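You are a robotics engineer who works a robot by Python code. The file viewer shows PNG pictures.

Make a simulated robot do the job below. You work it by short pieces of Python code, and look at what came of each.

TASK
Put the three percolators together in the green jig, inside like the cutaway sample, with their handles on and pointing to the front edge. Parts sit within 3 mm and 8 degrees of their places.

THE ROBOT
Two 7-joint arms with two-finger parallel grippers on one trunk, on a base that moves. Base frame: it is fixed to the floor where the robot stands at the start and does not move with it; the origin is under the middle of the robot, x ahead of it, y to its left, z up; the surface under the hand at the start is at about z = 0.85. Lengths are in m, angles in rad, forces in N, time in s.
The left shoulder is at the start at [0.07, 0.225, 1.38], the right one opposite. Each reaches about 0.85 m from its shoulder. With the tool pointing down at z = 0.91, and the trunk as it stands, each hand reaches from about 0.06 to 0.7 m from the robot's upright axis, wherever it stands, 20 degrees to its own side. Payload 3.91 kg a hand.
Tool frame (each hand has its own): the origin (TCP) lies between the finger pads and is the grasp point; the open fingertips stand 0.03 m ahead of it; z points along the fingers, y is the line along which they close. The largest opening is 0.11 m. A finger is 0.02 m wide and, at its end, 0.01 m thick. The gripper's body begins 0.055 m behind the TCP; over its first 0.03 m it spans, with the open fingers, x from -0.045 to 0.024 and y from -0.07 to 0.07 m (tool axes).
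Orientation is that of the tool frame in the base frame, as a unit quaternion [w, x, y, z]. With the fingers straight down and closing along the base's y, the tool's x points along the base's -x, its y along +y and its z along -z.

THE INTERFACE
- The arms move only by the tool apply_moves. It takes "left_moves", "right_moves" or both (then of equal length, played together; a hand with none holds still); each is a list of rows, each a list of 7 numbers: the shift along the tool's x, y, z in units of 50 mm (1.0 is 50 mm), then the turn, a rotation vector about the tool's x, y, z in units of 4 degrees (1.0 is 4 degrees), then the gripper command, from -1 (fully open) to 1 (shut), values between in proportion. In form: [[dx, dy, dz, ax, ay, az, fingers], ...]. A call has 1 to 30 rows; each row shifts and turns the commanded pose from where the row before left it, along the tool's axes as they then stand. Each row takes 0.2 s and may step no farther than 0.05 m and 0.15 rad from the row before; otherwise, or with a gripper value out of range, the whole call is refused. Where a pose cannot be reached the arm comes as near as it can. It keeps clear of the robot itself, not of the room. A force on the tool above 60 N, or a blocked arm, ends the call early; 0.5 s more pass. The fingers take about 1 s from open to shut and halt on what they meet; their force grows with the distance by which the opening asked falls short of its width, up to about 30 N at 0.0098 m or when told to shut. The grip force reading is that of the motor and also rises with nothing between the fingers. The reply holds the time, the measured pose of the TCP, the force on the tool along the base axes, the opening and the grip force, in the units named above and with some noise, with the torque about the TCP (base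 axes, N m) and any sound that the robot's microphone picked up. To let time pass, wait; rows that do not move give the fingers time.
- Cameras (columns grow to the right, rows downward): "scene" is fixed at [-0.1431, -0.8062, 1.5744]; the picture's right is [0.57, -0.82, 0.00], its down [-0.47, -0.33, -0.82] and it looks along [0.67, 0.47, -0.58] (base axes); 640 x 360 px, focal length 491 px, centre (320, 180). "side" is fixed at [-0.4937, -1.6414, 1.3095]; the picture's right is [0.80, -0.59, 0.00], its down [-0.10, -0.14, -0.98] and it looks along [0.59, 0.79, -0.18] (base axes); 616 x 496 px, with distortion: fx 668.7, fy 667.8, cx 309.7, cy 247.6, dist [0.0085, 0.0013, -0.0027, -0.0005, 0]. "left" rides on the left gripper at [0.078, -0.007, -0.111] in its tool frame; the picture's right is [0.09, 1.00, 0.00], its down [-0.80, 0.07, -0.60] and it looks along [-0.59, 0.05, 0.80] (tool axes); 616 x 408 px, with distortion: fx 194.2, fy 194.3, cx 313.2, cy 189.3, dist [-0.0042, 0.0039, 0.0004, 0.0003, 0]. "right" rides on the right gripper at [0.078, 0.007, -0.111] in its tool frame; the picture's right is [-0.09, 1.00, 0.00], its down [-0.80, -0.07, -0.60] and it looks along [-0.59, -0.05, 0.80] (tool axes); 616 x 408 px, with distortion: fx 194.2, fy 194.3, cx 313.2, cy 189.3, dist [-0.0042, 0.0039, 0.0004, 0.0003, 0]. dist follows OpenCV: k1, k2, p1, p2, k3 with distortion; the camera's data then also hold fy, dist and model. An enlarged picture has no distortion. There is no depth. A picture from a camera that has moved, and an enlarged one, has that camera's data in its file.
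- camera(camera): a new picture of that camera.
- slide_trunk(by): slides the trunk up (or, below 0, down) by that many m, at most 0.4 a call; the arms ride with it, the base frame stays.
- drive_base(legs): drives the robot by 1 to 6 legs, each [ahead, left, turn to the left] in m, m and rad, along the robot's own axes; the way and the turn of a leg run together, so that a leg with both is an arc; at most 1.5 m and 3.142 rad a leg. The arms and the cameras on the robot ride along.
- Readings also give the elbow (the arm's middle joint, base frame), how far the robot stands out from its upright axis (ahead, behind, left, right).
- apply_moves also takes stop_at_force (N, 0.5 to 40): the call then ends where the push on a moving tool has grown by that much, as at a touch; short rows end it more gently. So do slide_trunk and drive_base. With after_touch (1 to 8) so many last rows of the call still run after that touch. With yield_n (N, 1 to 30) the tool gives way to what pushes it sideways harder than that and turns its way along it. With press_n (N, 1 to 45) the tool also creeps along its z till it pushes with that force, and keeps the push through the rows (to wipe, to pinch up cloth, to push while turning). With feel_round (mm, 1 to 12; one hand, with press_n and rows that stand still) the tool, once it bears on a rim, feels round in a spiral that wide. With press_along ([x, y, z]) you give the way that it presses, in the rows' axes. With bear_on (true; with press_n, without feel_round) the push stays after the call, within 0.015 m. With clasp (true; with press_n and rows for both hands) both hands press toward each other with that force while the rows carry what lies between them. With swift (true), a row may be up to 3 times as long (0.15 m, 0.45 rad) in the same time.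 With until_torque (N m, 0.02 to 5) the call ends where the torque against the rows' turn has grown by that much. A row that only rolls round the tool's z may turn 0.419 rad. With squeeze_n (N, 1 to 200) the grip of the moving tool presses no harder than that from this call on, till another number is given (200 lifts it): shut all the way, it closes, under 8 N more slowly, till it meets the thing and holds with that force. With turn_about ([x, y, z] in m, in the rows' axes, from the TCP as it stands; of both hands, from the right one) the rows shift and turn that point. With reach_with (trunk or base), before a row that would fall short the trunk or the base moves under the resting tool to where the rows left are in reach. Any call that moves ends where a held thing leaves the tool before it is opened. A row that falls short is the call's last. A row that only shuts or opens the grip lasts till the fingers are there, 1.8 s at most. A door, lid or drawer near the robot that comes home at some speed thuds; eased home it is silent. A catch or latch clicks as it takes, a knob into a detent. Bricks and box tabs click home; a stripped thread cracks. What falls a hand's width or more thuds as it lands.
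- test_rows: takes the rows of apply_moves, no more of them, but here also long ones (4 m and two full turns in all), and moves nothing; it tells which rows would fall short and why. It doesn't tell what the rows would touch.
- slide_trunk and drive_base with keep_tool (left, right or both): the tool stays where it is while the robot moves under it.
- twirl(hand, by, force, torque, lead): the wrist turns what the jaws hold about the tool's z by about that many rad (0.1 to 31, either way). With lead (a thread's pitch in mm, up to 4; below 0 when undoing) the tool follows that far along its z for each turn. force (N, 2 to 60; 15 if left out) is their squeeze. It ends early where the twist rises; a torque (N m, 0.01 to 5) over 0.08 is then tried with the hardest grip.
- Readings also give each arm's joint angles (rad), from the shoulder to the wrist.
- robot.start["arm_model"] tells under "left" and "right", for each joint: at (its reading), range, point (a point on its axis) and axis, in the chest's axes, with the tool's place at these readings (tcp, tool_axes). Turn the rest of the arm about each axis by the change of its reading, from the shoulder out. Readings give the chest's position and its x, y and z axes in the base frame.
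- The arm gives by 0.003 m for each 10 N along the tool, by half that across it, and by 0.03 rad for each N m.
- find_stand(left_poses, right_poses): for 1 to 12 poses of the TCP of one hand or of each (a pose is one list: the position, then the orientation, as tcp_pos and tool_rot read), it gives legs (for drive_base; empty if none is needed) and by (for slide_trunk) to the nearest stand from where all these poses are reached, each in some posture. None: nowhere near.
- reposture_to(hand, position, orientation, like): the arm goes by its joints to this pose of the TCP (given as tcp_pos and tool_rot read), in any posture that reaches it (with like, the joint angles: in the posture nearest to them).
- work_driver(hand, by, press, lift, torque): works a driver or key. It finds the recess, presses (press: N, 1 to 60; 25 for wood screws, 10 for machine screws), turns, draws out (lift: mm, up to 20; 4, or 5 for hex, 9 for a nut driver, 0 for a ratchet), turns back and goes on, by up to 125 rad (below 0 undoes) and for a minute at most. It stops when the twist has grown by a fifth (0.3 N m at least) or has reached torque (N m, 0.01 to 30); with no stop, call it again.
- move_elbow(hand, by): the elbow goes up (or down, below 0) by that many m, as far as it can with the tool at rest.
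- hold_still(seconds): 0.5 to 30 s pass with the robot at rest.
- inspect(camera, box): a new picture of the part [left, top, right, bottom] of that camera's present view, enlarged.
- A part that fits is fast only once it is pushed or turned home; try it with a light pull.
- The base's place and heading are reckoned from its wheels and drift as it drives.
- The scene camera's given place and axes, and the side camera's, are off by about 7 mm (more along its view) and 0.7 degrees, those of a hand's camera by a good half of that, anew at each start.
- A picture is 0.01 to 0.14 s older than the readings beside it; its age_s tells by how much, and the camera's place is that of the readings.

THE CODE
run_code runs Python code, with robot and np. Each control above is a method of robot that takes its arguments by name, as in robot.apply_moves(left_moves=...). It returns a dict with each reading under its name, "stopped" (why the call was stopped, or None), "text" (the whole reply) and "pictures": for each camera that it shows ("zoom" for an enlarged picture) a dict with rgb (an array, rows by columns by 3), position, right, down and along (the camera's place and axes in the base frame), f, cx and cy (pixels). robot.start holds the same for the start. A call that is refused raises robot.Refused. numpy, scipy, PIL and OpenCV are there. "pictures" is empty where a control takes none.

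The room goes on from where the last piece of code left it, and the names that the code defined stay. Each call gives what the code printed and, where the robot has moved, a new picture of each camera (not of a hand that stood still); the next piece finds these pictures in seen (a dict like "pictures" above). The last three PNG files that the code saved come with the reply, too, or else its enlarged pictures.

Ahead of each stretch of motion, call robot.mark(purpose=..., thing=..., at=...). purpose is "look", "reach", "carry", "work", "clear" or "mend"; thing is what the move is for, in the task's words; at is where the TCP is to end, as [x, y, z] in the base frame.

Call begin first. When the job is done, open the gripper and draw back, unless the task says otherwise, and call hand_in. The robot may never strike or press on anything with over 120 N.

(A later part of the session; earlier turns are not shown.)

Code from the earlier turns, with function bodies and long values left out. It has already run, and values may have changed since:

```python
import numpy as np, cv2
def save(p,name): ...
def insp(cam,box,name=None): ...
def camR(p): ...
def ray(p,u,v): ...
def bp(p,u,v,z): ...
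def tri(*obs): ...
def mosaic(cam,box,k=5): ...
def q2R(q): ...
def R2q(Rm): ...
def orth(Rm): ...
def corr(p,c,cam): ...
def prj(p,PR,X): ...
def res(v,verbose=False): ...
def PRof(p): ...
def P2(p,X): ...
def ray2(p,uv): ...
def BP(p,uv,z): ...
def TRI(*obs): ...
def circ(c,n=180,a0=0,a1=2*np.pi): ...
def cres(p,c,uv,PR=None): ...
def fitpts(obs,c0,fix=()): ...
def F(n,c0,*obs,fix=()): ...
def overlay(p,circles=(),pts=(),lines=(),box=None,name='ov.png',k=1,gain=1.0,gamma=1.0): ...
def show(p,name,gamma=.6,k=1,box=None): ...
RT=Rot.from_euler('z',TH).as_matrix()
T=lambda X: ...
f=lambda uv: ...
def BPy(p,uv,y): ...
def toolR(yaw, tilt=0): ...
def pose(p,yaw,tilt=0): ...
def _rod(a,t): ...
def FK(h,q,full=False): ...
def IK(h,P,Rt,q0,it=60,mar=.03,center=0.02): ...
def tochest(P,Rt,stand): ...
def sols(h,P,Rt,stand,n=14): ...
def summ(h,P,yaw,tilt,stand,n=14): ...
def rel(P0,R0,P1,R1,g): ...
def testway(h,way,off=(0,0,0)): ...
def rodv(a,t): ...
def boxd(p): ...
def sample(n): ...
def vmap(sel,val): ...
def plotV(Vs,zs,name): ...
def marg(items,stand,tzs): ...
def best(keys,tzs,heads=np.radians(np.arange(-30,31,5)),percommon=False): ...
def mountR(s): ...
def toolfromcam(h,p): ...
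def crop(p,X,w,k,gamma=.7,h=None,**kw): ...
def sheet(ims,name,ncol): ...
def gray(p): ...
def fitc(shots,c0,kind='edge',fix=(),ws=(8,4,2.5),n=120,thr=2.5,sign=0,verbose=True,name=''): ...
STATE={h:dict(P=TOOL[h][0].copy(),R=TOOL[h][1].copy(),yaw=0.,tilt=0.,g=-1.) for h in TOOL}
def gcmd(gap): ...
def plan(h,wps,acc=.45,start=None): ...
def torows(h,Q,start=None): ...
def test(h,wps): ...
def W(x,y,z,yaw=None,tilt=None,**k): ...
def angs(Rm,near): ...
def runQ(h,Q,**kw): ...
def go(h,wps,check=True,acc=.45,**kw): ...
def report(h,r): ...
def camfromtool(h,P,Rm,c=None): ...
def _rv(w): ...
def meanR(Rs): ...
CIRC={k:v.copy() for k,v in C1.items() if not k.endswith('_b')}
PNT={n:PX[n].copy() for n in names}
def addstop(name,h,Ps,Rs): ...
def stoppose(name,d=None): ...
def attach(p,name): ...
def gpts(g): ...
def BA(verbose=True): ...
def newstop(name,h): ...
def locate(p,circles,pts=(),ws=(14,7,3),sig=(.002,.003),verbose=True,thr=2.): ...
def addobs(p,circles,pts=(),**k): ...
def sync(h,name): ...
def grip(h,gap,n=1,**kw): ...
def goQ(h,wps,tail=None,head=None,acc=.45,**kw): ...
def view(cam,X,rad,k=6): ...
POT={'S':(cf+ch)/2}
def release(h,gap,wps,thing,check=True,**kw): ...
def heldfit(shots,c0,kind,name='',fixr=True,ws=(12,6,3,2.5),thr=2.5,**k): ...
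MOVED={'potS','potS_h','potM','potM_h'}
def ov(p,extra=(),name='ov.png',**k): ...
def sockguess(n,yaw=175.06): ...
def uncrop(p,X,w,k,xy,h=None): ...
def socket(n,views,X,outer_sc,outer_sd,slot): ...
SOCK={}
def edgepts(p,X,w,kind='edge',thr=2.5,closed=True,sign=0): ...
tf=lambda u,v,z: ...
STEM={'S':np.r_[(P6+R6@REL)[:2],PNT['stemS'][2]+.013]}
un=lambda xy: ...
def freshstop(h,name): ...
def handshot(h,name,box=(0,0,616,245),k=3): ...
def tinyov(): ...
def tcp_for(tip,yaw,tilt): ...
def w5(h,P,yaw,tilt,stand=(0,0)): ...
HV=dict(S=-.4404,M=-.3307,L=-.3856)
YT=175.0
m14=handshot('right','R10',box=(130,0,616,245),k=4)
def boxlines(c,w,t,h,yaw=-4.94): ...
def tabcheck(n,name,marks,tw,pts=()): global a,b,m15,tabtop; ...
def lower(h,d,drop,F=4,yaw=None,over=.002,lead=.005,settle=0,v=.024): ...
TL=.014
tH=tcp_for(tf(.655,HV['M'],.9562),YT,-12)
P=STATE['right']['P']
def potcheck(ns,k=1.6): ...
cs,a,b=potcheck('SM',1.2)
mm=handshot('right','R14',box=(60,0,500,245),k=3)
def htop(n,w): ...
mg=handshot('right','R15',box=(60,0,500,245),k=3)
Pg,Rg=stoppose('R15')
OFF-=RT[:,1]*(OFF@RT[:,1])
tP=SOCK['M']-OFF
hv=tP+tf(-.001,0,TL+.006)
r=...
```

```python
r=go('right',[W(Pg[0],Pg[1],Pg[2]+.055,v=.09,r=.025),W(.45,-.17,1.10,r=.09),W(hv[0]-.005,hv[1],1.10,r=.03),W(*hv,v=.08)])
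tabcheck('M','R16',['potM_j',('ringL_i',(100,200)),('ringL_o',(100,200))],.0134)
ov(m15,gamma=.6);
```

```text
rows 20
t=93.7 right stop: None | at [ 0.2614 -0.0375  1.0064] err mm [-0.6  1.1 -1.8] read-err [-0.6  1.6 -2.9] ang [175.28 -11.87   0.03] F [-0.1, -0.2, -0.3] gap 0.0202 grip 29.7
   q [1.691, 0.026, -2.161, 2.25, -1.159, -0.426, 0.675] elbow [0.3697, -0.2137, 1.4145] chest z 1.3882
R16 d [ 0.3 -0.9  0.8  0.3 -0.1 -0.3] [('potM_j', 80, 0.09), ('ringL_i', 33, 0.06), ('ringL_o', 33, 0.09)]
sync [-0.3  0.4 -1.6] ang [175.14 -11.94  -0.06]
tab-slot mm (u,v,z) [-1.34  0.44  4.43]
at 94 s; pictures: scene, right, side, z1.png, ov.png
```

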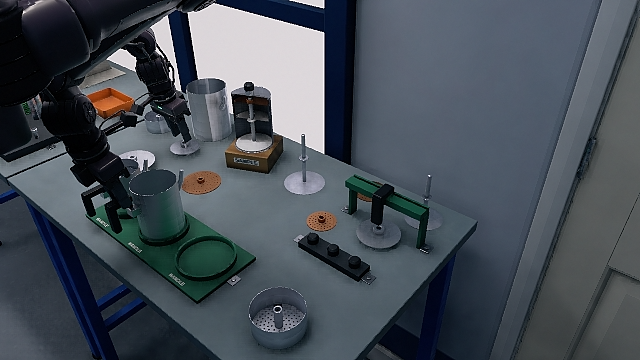

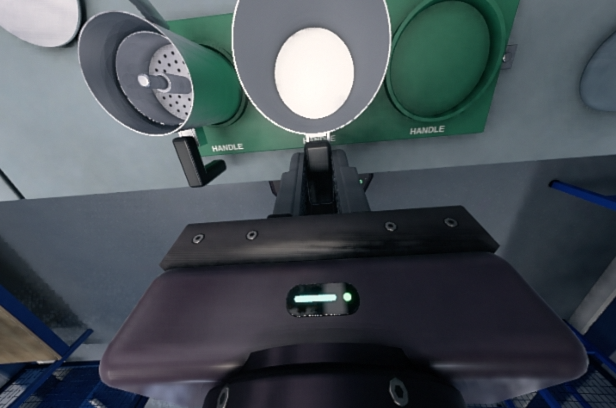

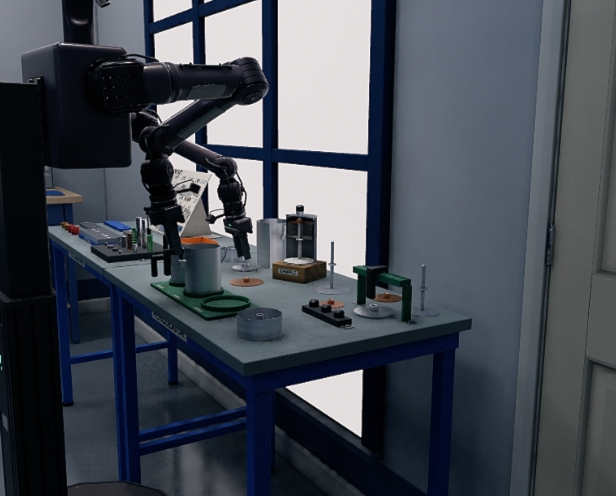

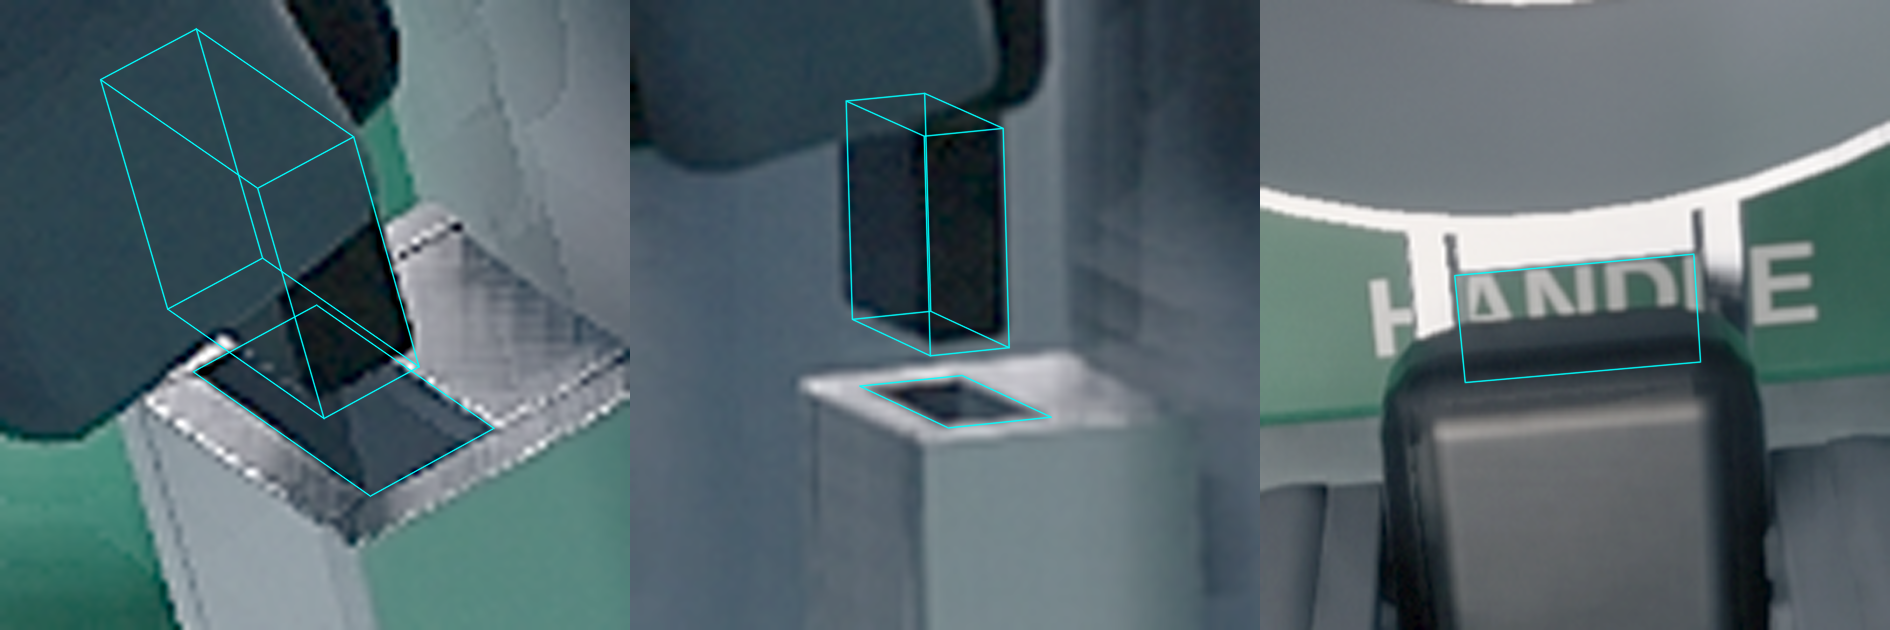

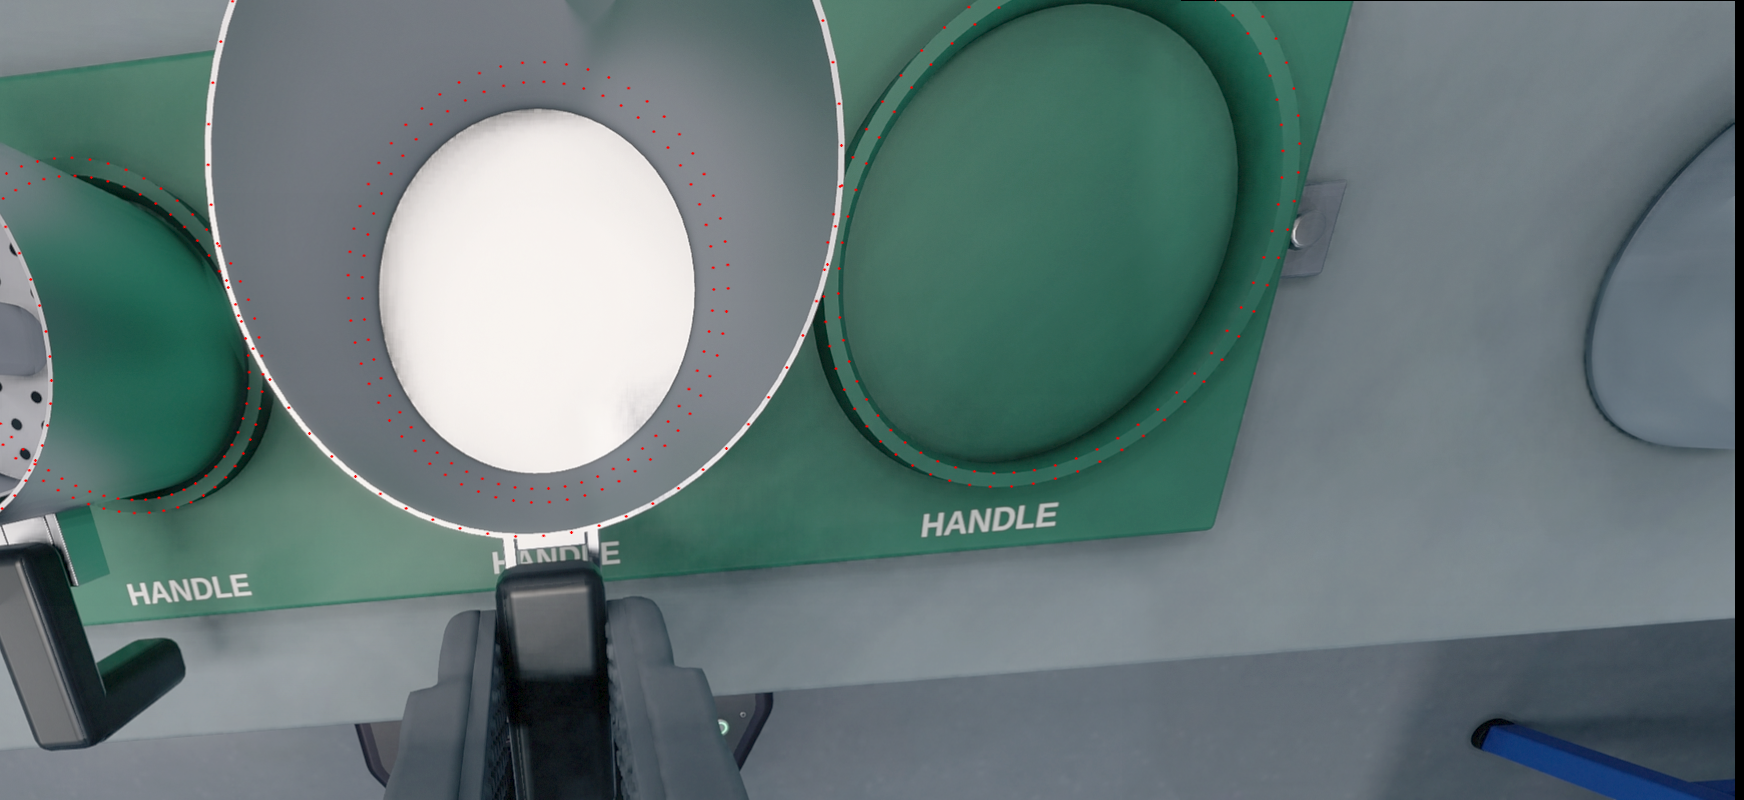

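```python
r=lower('right',tf(.0014,-.0005,0),TL+.0044,F=5,over=.003,lead=.001,settle=1)
tabcheck('M','R17',['potS_j',('ringL_i',(100,300)),('ringL_o',(100,300))],.0134)
```

```text
shift mm [ 1.4 -0.6  0. ] drop 18.4 rows 7
t=95.8 right stop: stopped in row 7 (right hand): the force on the tool changed by as much as was asked; the commanded pose now lies on the row's line, as far along as the tool got | at [ 0.2618 -0.0375  0.9883] err mm [-1.3  1.2  3. ] read-err [-0.2  1.6  3.2] ang [175.2  -11.97   0.21] F [-0.3, 0.0, -1.6] gap 0.0202 grip 29.7
   q [1.648, 0.016, -2.201, 2.203, -1.131, -0.463, 0.641] elbow [0.37, -0.2109, 1.3991] chest z 1.3881
    ['heard: snap', "stopped in row 7 (right hand): the force on the tool changed by as much as was asked; the commanded pose now lies on the row's line, as far along as the tool got"]
R17 d [ 0.1 -0.9 -0.6  0.3  0.7 -0.1] [('ringL_i', 62, 0.09), ('ringL_o', 66, 0.09)]
sync [ 0.6 -0.7 -0.5] ang [175.11 -11.94   0.08]
tab-slot mm (u,v,z) [ -0.62   0.32 -14.47]
at 96 s; pictures: scene, right, side, z1.png
```

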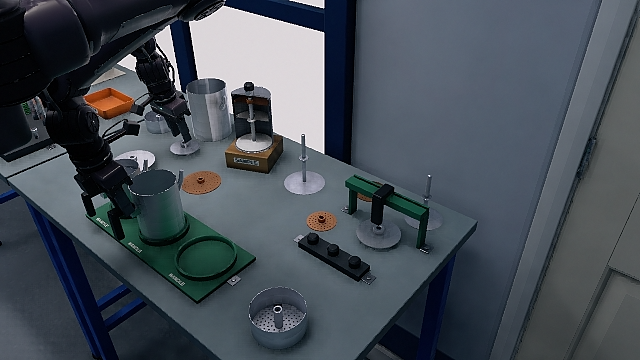

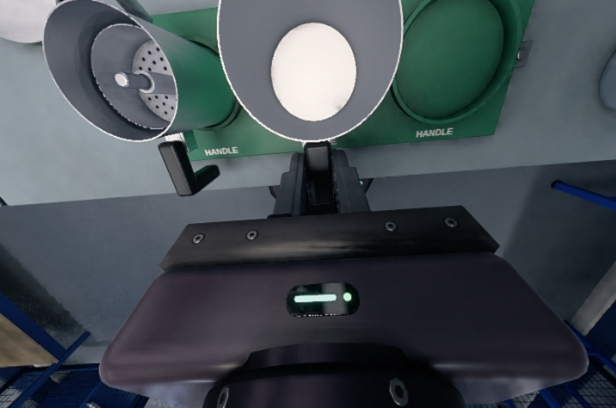

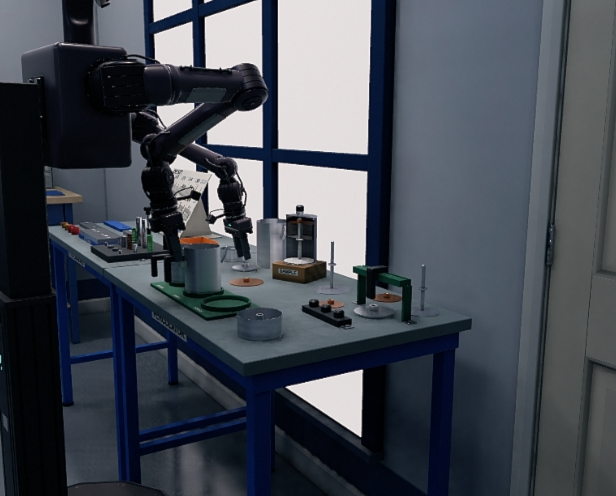

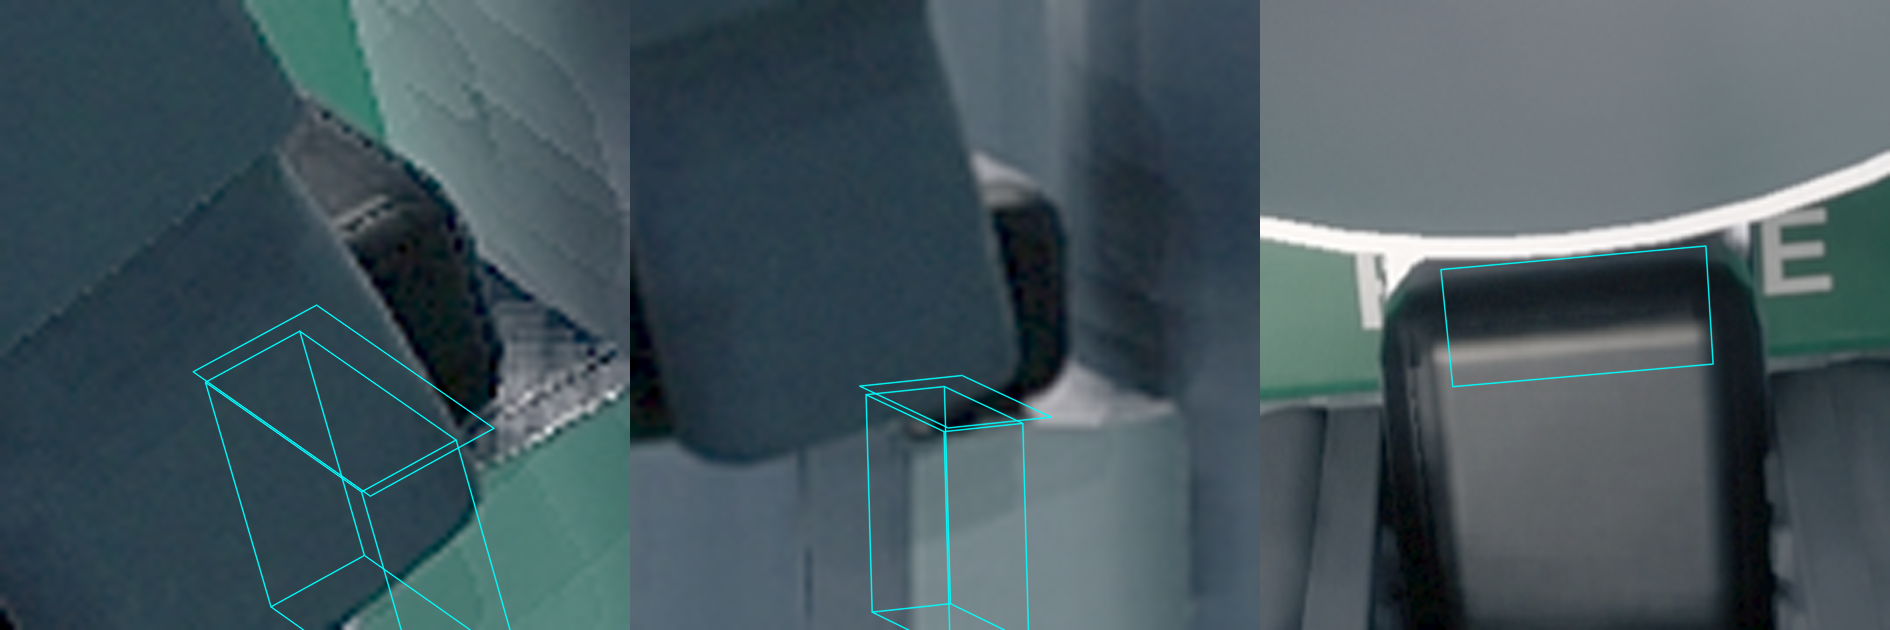

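```python
c=CIRC['spreadS']; P=STATE['right']['P']; print(c,PNT['spreadS'])
r=release('right',.034,[W(P[0]-.004,P[1],1.065,r=.035,v=.13),W(.42,-.16,1.06,175,-4,r=.08),W(c[0],c[1],.99,175,0,gap=.03,r=.05),W(c[0],c[1],.905,v=.12)],'medium percolator handle')
cs,a,b=potcheck('SM',.9)
mm=handshot('right','R18',box=(100,0,540,245),k=3); locate(mm,['spreadS','stemL',('lidM',(60,200)),'knob0'],ws=(10,5,3,2),sig=(.003,.003)); sync('right','R18')
cb,_=fitc([mm],np.r_[c[:2],PNT['spreadS'][2],.0085],fix=(2,),ws=(4,2),name='boss outer'); ci,_=fitc([mm],np.r_[cb[:3],.0056],fix=(2,),ws=(3,2),name='boss inner')
ov(mm,[cb,ci],gamma=.7);
```

```text
[ 0.5695 -0.3111  0.8512  0.0344] [ 0.5691 -0.3109  0.8603]
rows 17
t=99.9 right stop: None | at [ 0.5704 -0.3128  0.9046] err mm [ 1.  -1.7 -0.4] read-err [-0.3 -1.4 -0.4] ang [175.26  -0.24  -0.19] F [-1.2, -0.8, 0.0] gap 0.031 grip 0.1
   q [1.41, 0.552, -2.159, 0.981, -0.911, 0.229, -0.934] elbow [0.332, -0.3679, 1.3357] chest z 1.3873
potS [0.3495 0.0831 0.9687 0.0396] D=79.1 scene 108/109 0.45|side 62/71 0.57
   moved mm [ 0. -0.  0.] off ring [-0.8 -0.3]
potM [ 0.3391 -0.0451  0.9885  0.0475] D=95.1 scene 101/108 0.31|side 107/111 0.40
   moved mm [-0.3  0.4  0. ] off ring [0.1 0.8]
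R18 d [ 0.1 -1.3  0.7  0.2 -1.4  0.6] [('spreadS', 96, 0.14), ('stemL', 50, 0.1), ('lidM', 19, 0.18)]
sync [ 0.5 -2.9  0.3] ang [175.18  -0.27  -0.17]
boss outer [ 0.5687 -0.3109  0.8603  0.0088] D=17.6 right 118/120 0.60
boss inner [ 0.5688 -0.3109  0.8603  0.006 ] D=12.1 right 106/112 0.20
at 100 s; pictures: scene, right, side, z2.png, ov.png
```

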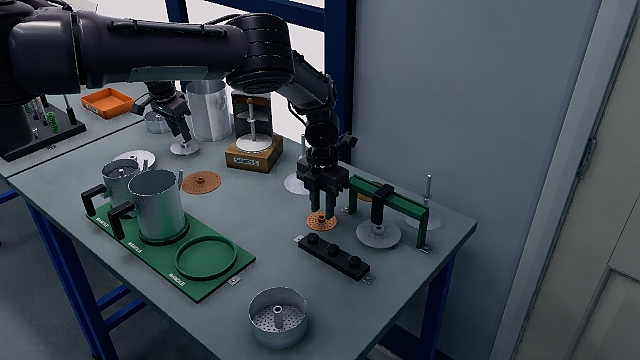

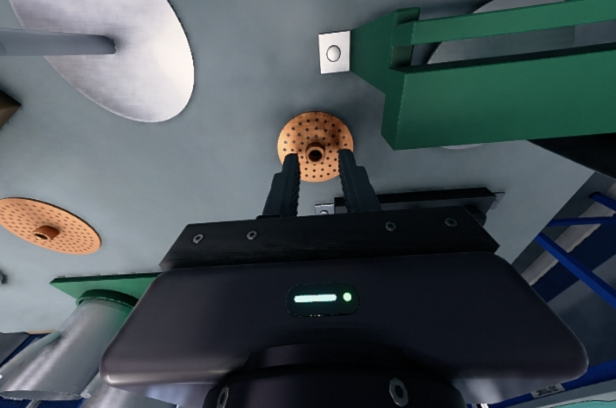

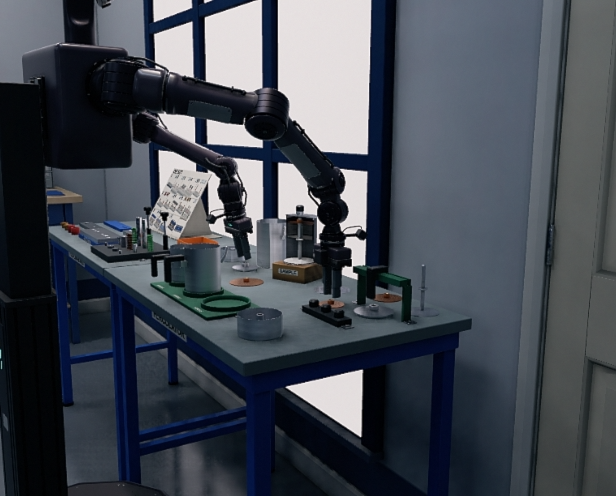

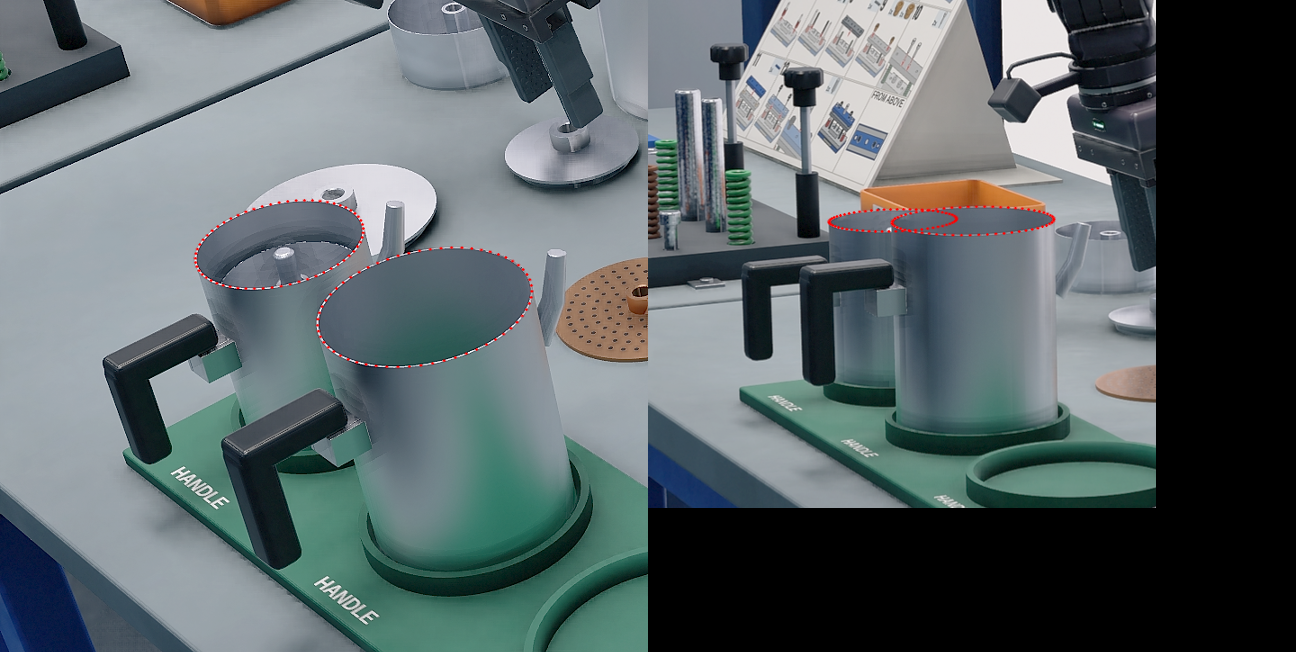

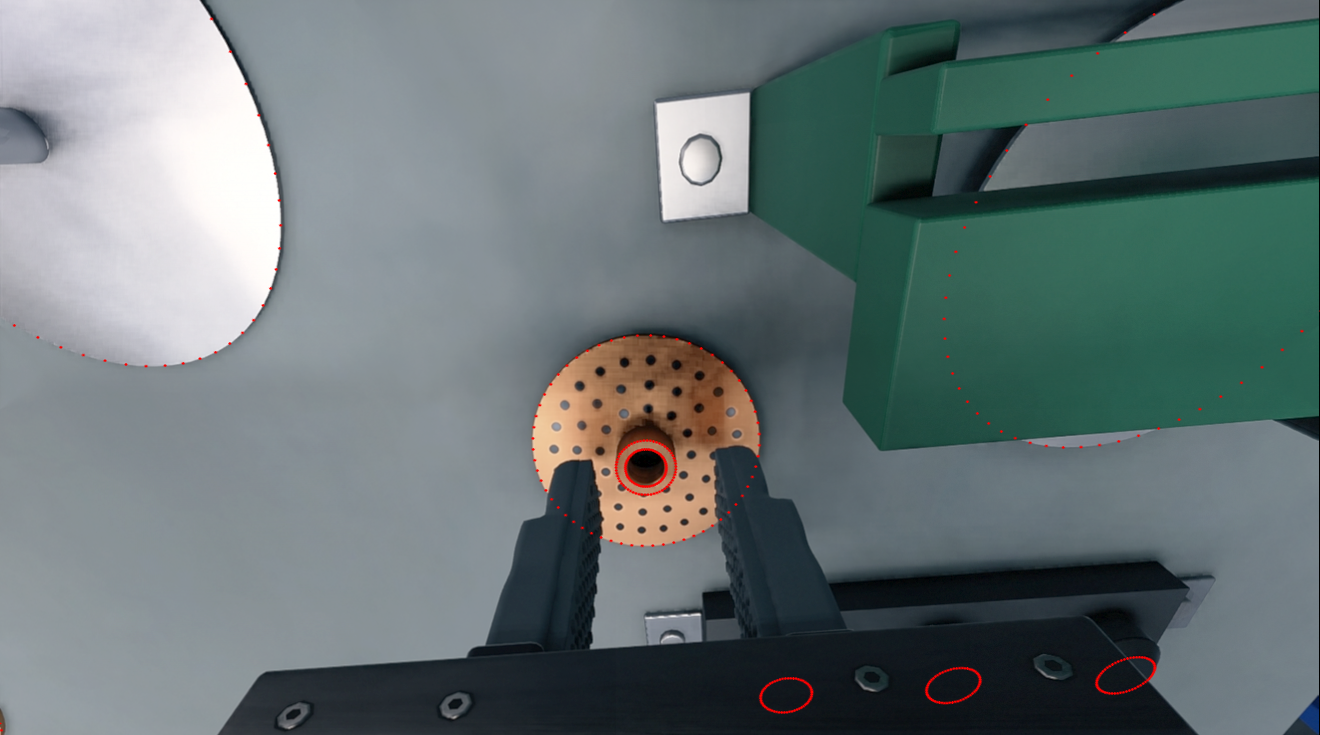

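```python
POT['M'][:]=cs[1]
def stemtop(n,extra=()):
    a=view('scene',STEM[n],.02); 
    c,_=fitc([a]+list(extra),np.r_[STEM[n]-[0,0,.0012],.0048],fix=(2,3),ws=(4,2.5,2),n=48,name='stem '+n,thr=2)
    print('   off pot',np.round((c[:2]-POT[n][:2])*1e3,1)); return c,a
c0,_=fitc([m14],np.r_[STEM['S']-[0,0,.0012],.0048],fix=(2,3),ws=(8,4,2),n=48,name='stem in R10')
c1,aa=stemtop('S')
sheet([crop(aa,c1[:3],30,8,circles=[c1]),crop(m14,c0[:3],60,4,circles=[c0])],'z2.png',2)
zg=.8828; robot.mark(purpose='reach',thing='small percolator spreader',at=[float(cb[0]),float(cb[1]),zg])
r=goQ('right',[W(cb[0],cb[1],zg+.012,v=.04,r=.004),W(cb[0],cb[1],zg,v=.04,gap=.028)],tail='shut')
assert .013<r['right_finger_gap']<.019
MOVED.add('spreadS'); s=np.r_[(c0[:2]+c1[:2])/2,STEM['S'][2]]
robot.mark(purpose='carry',thing='small percolator spreader',at=[float(s[0]),float(s[1]),.982])
r=go('right',[W(cb[0],cb[1],.96,r=.05),W(.46,-.13,1.045,r=.07),W(s[0],s[1],1.045,r=.025),W(s[0],s[1],1.011,v=.08)])
def hoverlook(h,name,s,g,extra=(),box=(130,0,616,245),rad=.065):
    global mm,a,b
    mm=handshot(h,name,box=box,k=4)
    X=[s[0],s[1],g[2]]; a=view('scene',X,rad); b=view('side',X,rad)
    ov(mm,[g]); sheet([overlay(x,[g]+list(extra),name=None,gamma=.7,k=1.3) for x in (a,b)],'z1.png',2)
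g=np.r_[s[:2],1.011-(zg-.8512),.0344]
hoverlook('right','R19',s,g,[POT['S']])
```

```text
stem in R10 [0.35   0.084  0.9617 0.0048] D=9.6 right 29/40 0.62
stem S [0.3506 0.0844 0.9617 0.0048] D=9.6 scene 45/45 0.58
   off pot [1.  1.3]
rows 4
t=102.0 right stop: None | at [ 0.569  -0.3088  0.884 ] err mm [0.3 2.2 1.2] read-err [0.2 1.9 0.2] ang [175.33  -0.2   -0.18] F [0.9, 0.2, 1.0] gap 0.0167 grip 30.1
   q [1.367, 0.518, -2.154, 0.93, -0.89, 0.232, -0.937] elbow [0.3315, -0.3573, 1.3178] chest z 1.3819
rows 15
t=105.6 right stop: None | at [0.3471 0.0869 1.0122] err mm [-3.2  2.7  1.2] read-err [-2.8  3.6  0.4] ang [175.22  -0.15  -0.04] F [-0.9, 0.6, -0.8] gap 0.0167 grip 29.9
   q [1.58, -0.087, -1.936, 1.651, -1.203, -0.028, 0.246] elbow [0.3684, -0.1805, 1.378] chest z 1.3847
at 106 s; pictures: scene, right, side, z2.png, ov.png, z1.png
```

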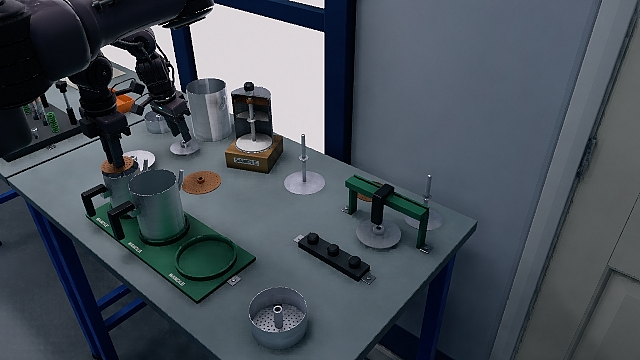

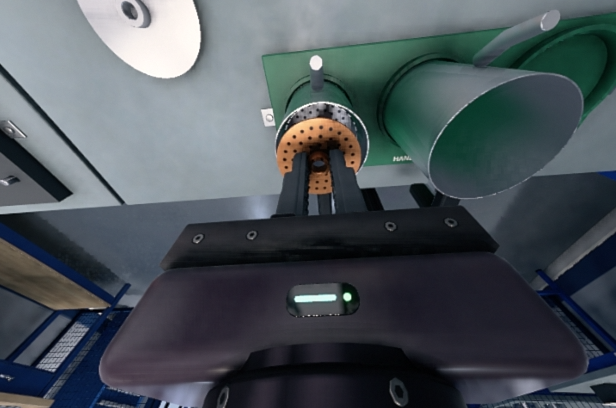

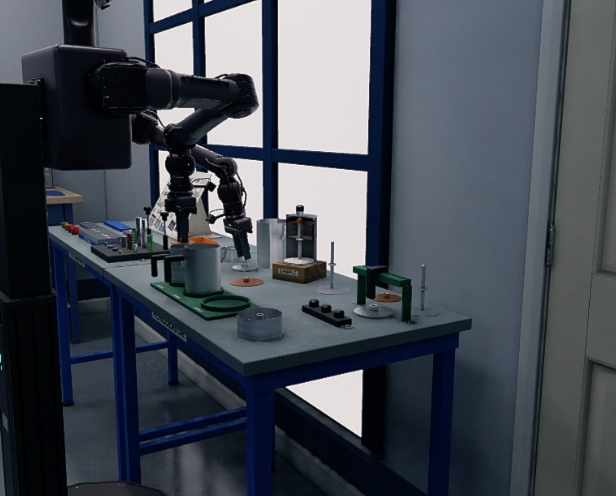

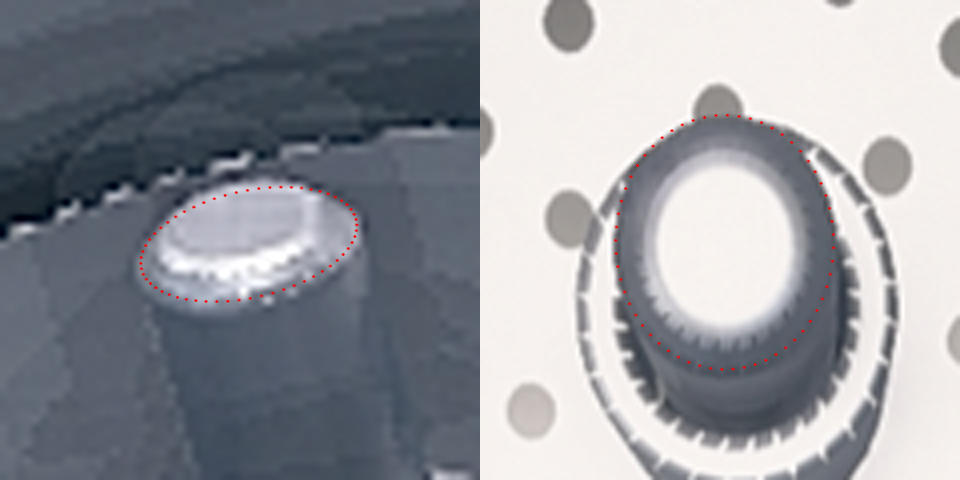

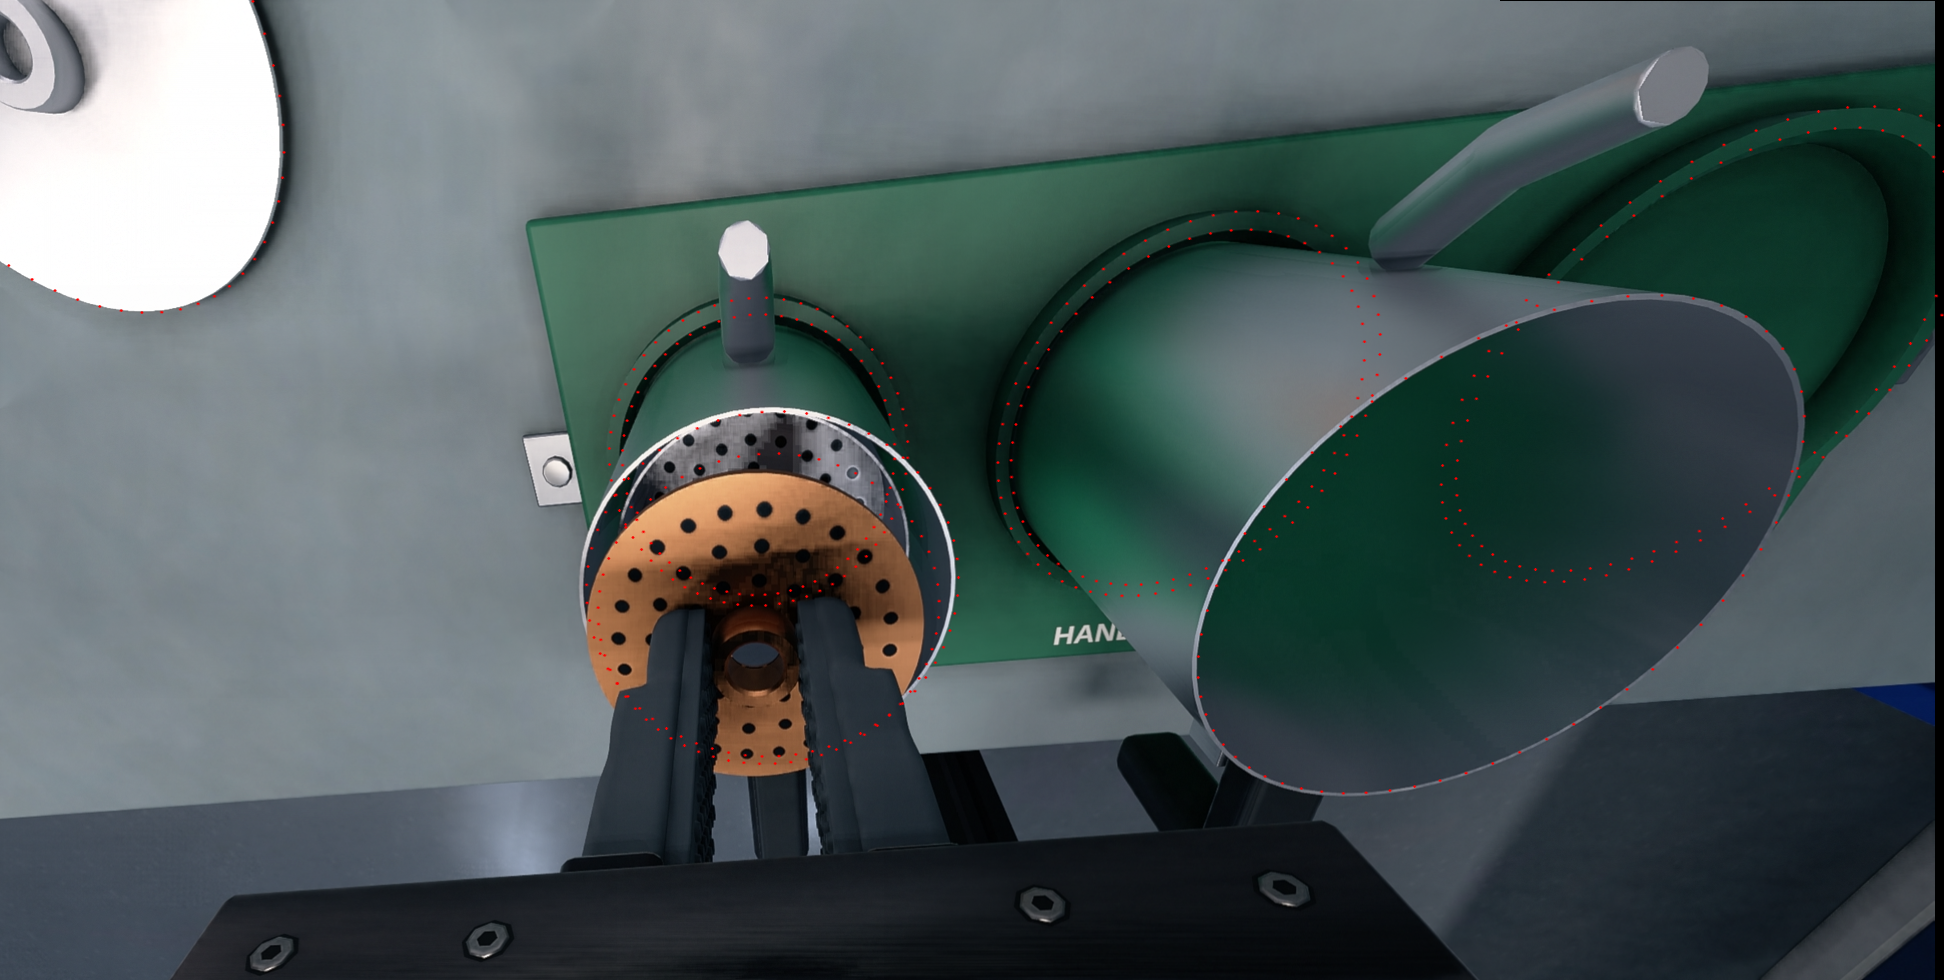

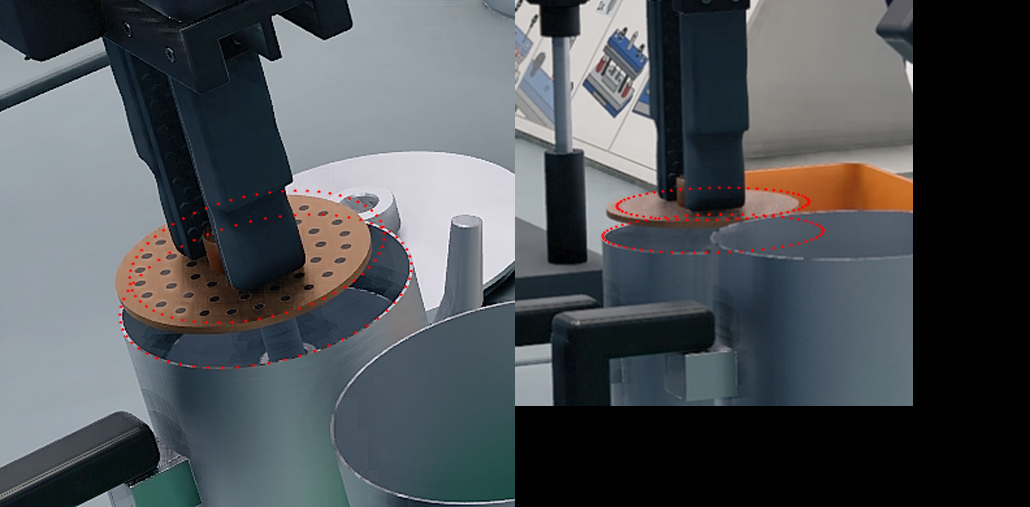

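```python
def heldpos(h,name,marks,kind='edge',pts=(),ws=(14,7,3,2),guess=None,thr=2.5,z0=None):
    locate(mm,marks,pts,ws=(8,4,2.5,2),thr=1.5); sync(h,name); P,Rm=stoppose(name)
    g0=np.r_[(P+Rm@guess) if guess is not None else np.r_[P[:2],g[2]+P[2]-z0],g[3]]
    ch,_=heldfit([mm],g0,kind,'hand',ws=ws,thr=thr); cf,_=heldfit([a,b],ch,kind,'fixed',ws=(4,2.5,2),thr=thr); c_,_=heldfit([mm,a,b],(ch+cf)/2,kind,'all',ws=(3,2),thr=thr)
    print('in tool',Rm.T@(c_[:3]-P))
    sheet([crop(x,c_[:3],w,k,circles=[c_]) for x,w,k in ((mm,260,1),(a,130,2),(b,130,2))],'z1.png',3)
    return c_,ch,cf
c_,ch,cf=heldpos('right','R19',[('potS_j',(-100,70)),'potM_j','lidL',('ringM_i',(0,120))],guess=np.array([0,0,.0326]))
assert np.abs(ch-cf)[:2].max()<.0012
STEM['S'][:2]=[.3501,.0840]
r=lower('right',STEM['S']-c_[:3],c_[2]-.9495,F=2.5,over=.004,lead=.002)
```

```text
R19 d [-0.4 -1.  -0.5  0.2 -0.7  2. ] [('potS_j', 57, 0.69), ('potM_j', 116, 0.33), ('lidL', 45, 0.2), ('ringM_i', 41, 0.14)]
sync [-3.4  2.2  0.3] ang [175.25  -0.16  -0.11]
hand [0.3472 0.0864 0.9793 0.0344] D=68.8 right 90/91 0.27
fixed [0.3471 0.0865 0.9789 0.0344] D=68.8 scene 102/103 0.28|side 96/97 0.30
all [0.3471 0.0864 0.979  0.0344] D=68.8 right 90/91 0.38|scene 102/103 0.28|side 97/98 0.33
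in tool [0.0001 0.     0.0324]
shift mm [ 3.  -2.4  0. ] drop 29.5 rows 8
t=107.9 right stop: stopped in row 8 (right hand): the force on the tool changed by as much as was asked; the commanded pose now lies on the row's line, as far along as the tool got | at [0.3514 0.0861 0.9803] err mm [1.5 2.1 2.4] read-err [1.7 1.9 2.7] ang [175.27  -0.09  -0.09] F [-1.0, 0.0, 0.2] gap 0.0167 grip 29.7
   q [1.525, -0.101, -1.988, 1.588, -1.157, -0.058, 0.201] elbow [0.3632, -0.1772, 1.3637] chest z 1.3846
    ["stopped in row 8 (right hand): the force on the tool changed by as much as was asked; the commanded pose now lies on the row's line, as far along as the tool got"]
at 108 s; pictures: scene, right, side, z1.png
```

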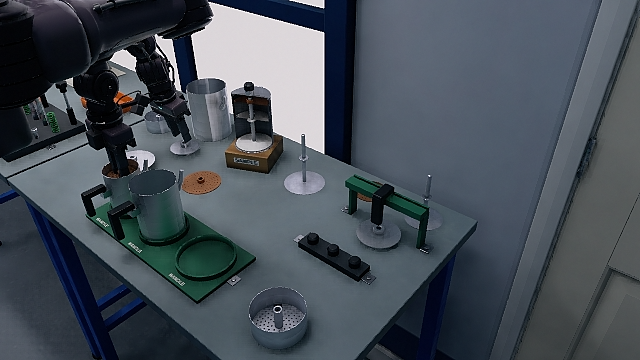

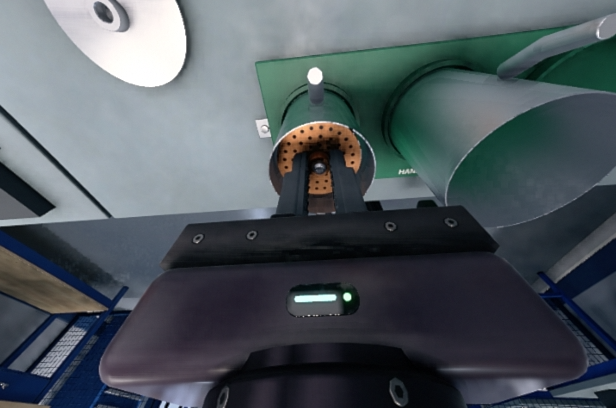

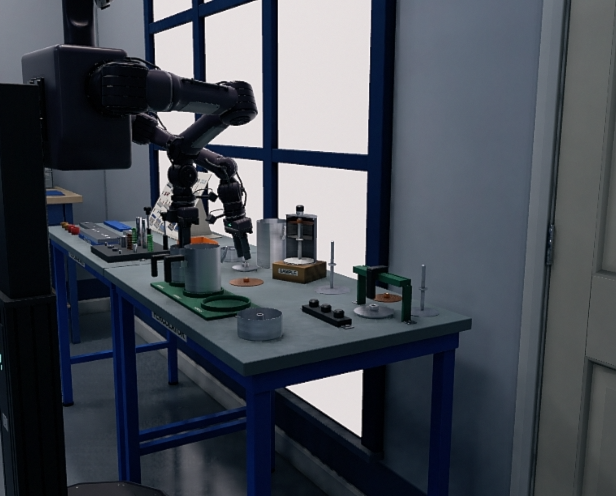

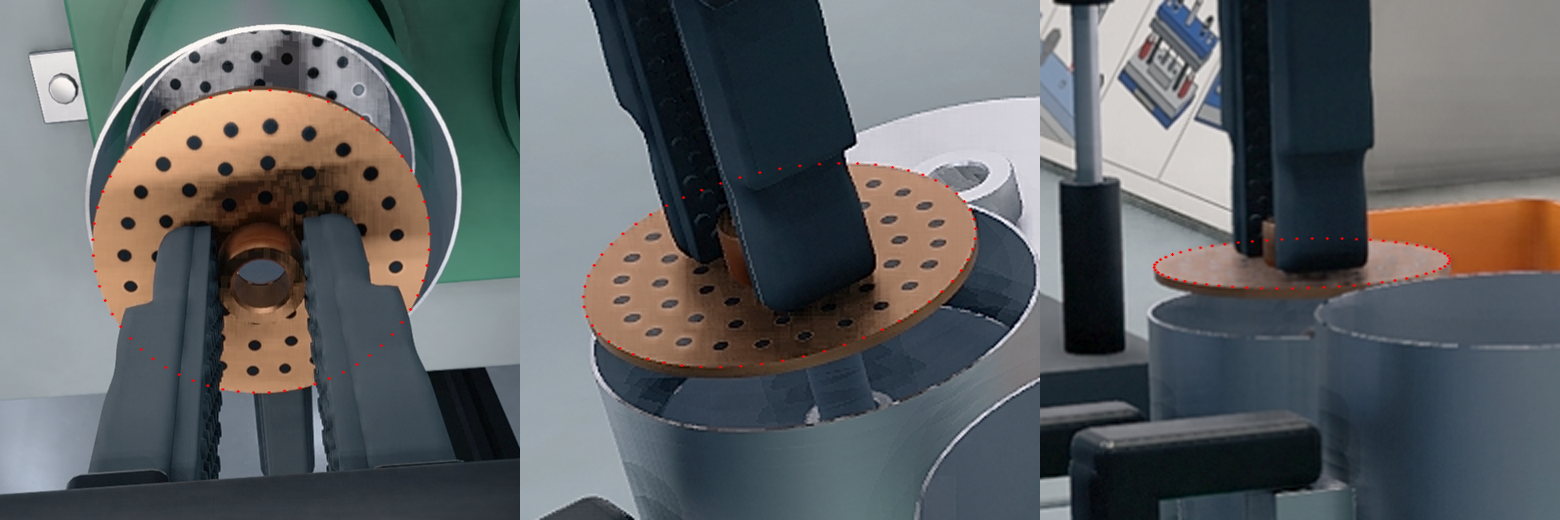

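```python
mm=handshot('right','R20',box=(130,0,616,245),k=4)
locate(mm,[('potS_j',(-110,110)),'potM_j','lidL',('ringM_i',(0,120))],ws=(10,5,3,2),thr=1.5); sync('right','R20'); P,Rm=stoppose('R20')
X=P+Rm@[.0001,0,.0324]; ch,_=heldfit([mm],np.r_[X,.0344],'edge','hand',ws=(4,2)); print('off pot',np.round((ch-POT['S'])[:3]*1e3,1))
sheet([crop(mm,ch[:3],300,1.5,circles=[ch,POT['S']])],'z1.png',1)
```

```text
R20 d [ 0.1 -1.3  1.3  1.6 -0.1  1.9] [('potS_j', 67, 0.4), ('potM_j', 77, 0.61), ('lidL', 39, 1.1), ('ringM_i', 41, 0.36)]
sync [ 0.2 -1.4  1.5] ang [175.26  -0.06  -0.16]
hand [0.3517 0.0847 0.9497 0.0344] D=68.8 right 59/64 0.46
off pot [  2.2   1.6 -18.9]
at 108 s; pictures: z1.png
```

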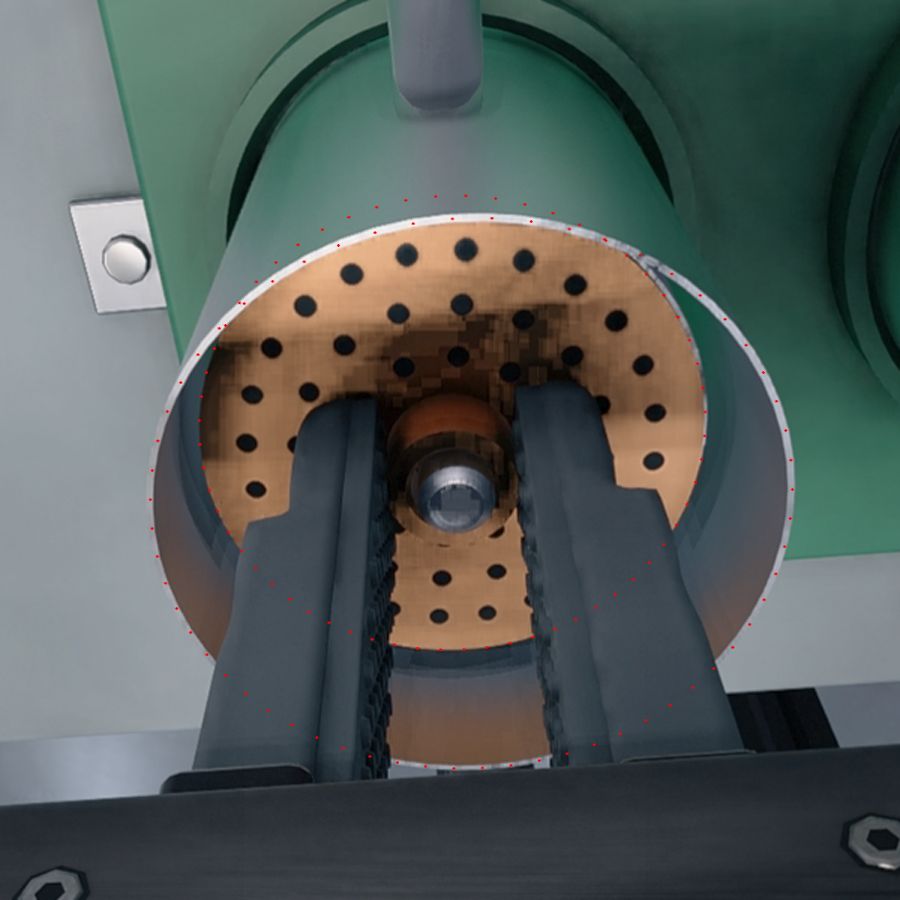

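```python
def nudge(h,d,n=2):
    s=STATE[h]; P0=s['P'].copy(); return runQ(h,np.array([np.r_[P0+np.array(d)*(i+1)/n,s['yaw'],s['tilt'],s['g']] for i in range(n)]))
r=nudge('right',[-.0019,-.0013,.0003])
mm=handshot('right','R21',box=(130,0,616,245),k=4)
locate(mm,[('potS_j',(-110,110)),'potM_j','lidL',('ringM_i',(0,120)),('ringS_i',(-70,70))],ws=(10,5,3,2,2),thr=1.5); sync('right','R21'); P,Rm=stoppose('R21')
X=P+Rm@[.0001,0,.0324]; ch,_=heldfit([mm],np.r_[X,.0344],'edge','hand',ws=(4,2)); print('off pot',np.round((ch-POT['S'])[:3]*1e3,1),np.round((X-POT['S'][:3])*1e3,1))
sheet([crop(mm,ch[:3],300,1.2,circles=[ch,POT['S']])],'z1.png',1)
```

```text
t=108.8 right stop: None | at [0.3495 0.0848 0.9831] err mm [-0.2  1.4  1. ] read-err [ 0.9  0.2 -0.4] ang [175.32  -0.2   -0.15] F [0.9, 1.1, 1.6] gap 0.0167 grip 29.8
   q [1.525, -0.094, -1.99, 1.602, -1.154, -0.068, 0.206] elbow [0.3668, -0.1803, 1.3614] chest z 1.3847
R21 d [-0.2 -1.2 -0.8  2.5 -2.2  1.8] [('potS_j', 70, 0.38), ('potM_j', 78, 0.56), ('lidL', 39, 1.44), ('ringM_i', 41, 0.35), ('ringS_i', 41, 0.11)]
sync [ 0.2 -0.4 -0.5] ang [175.27  -0.25  -0.28]
hand [0.3502 0.0832 0.9495 0.0344] D=68.8 right 75/80 0.48
off pot [  0.6   0.  -19.2] [  0.6   0.  -19.5]
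at 109 s; pictures: scene, side, z1.png
```

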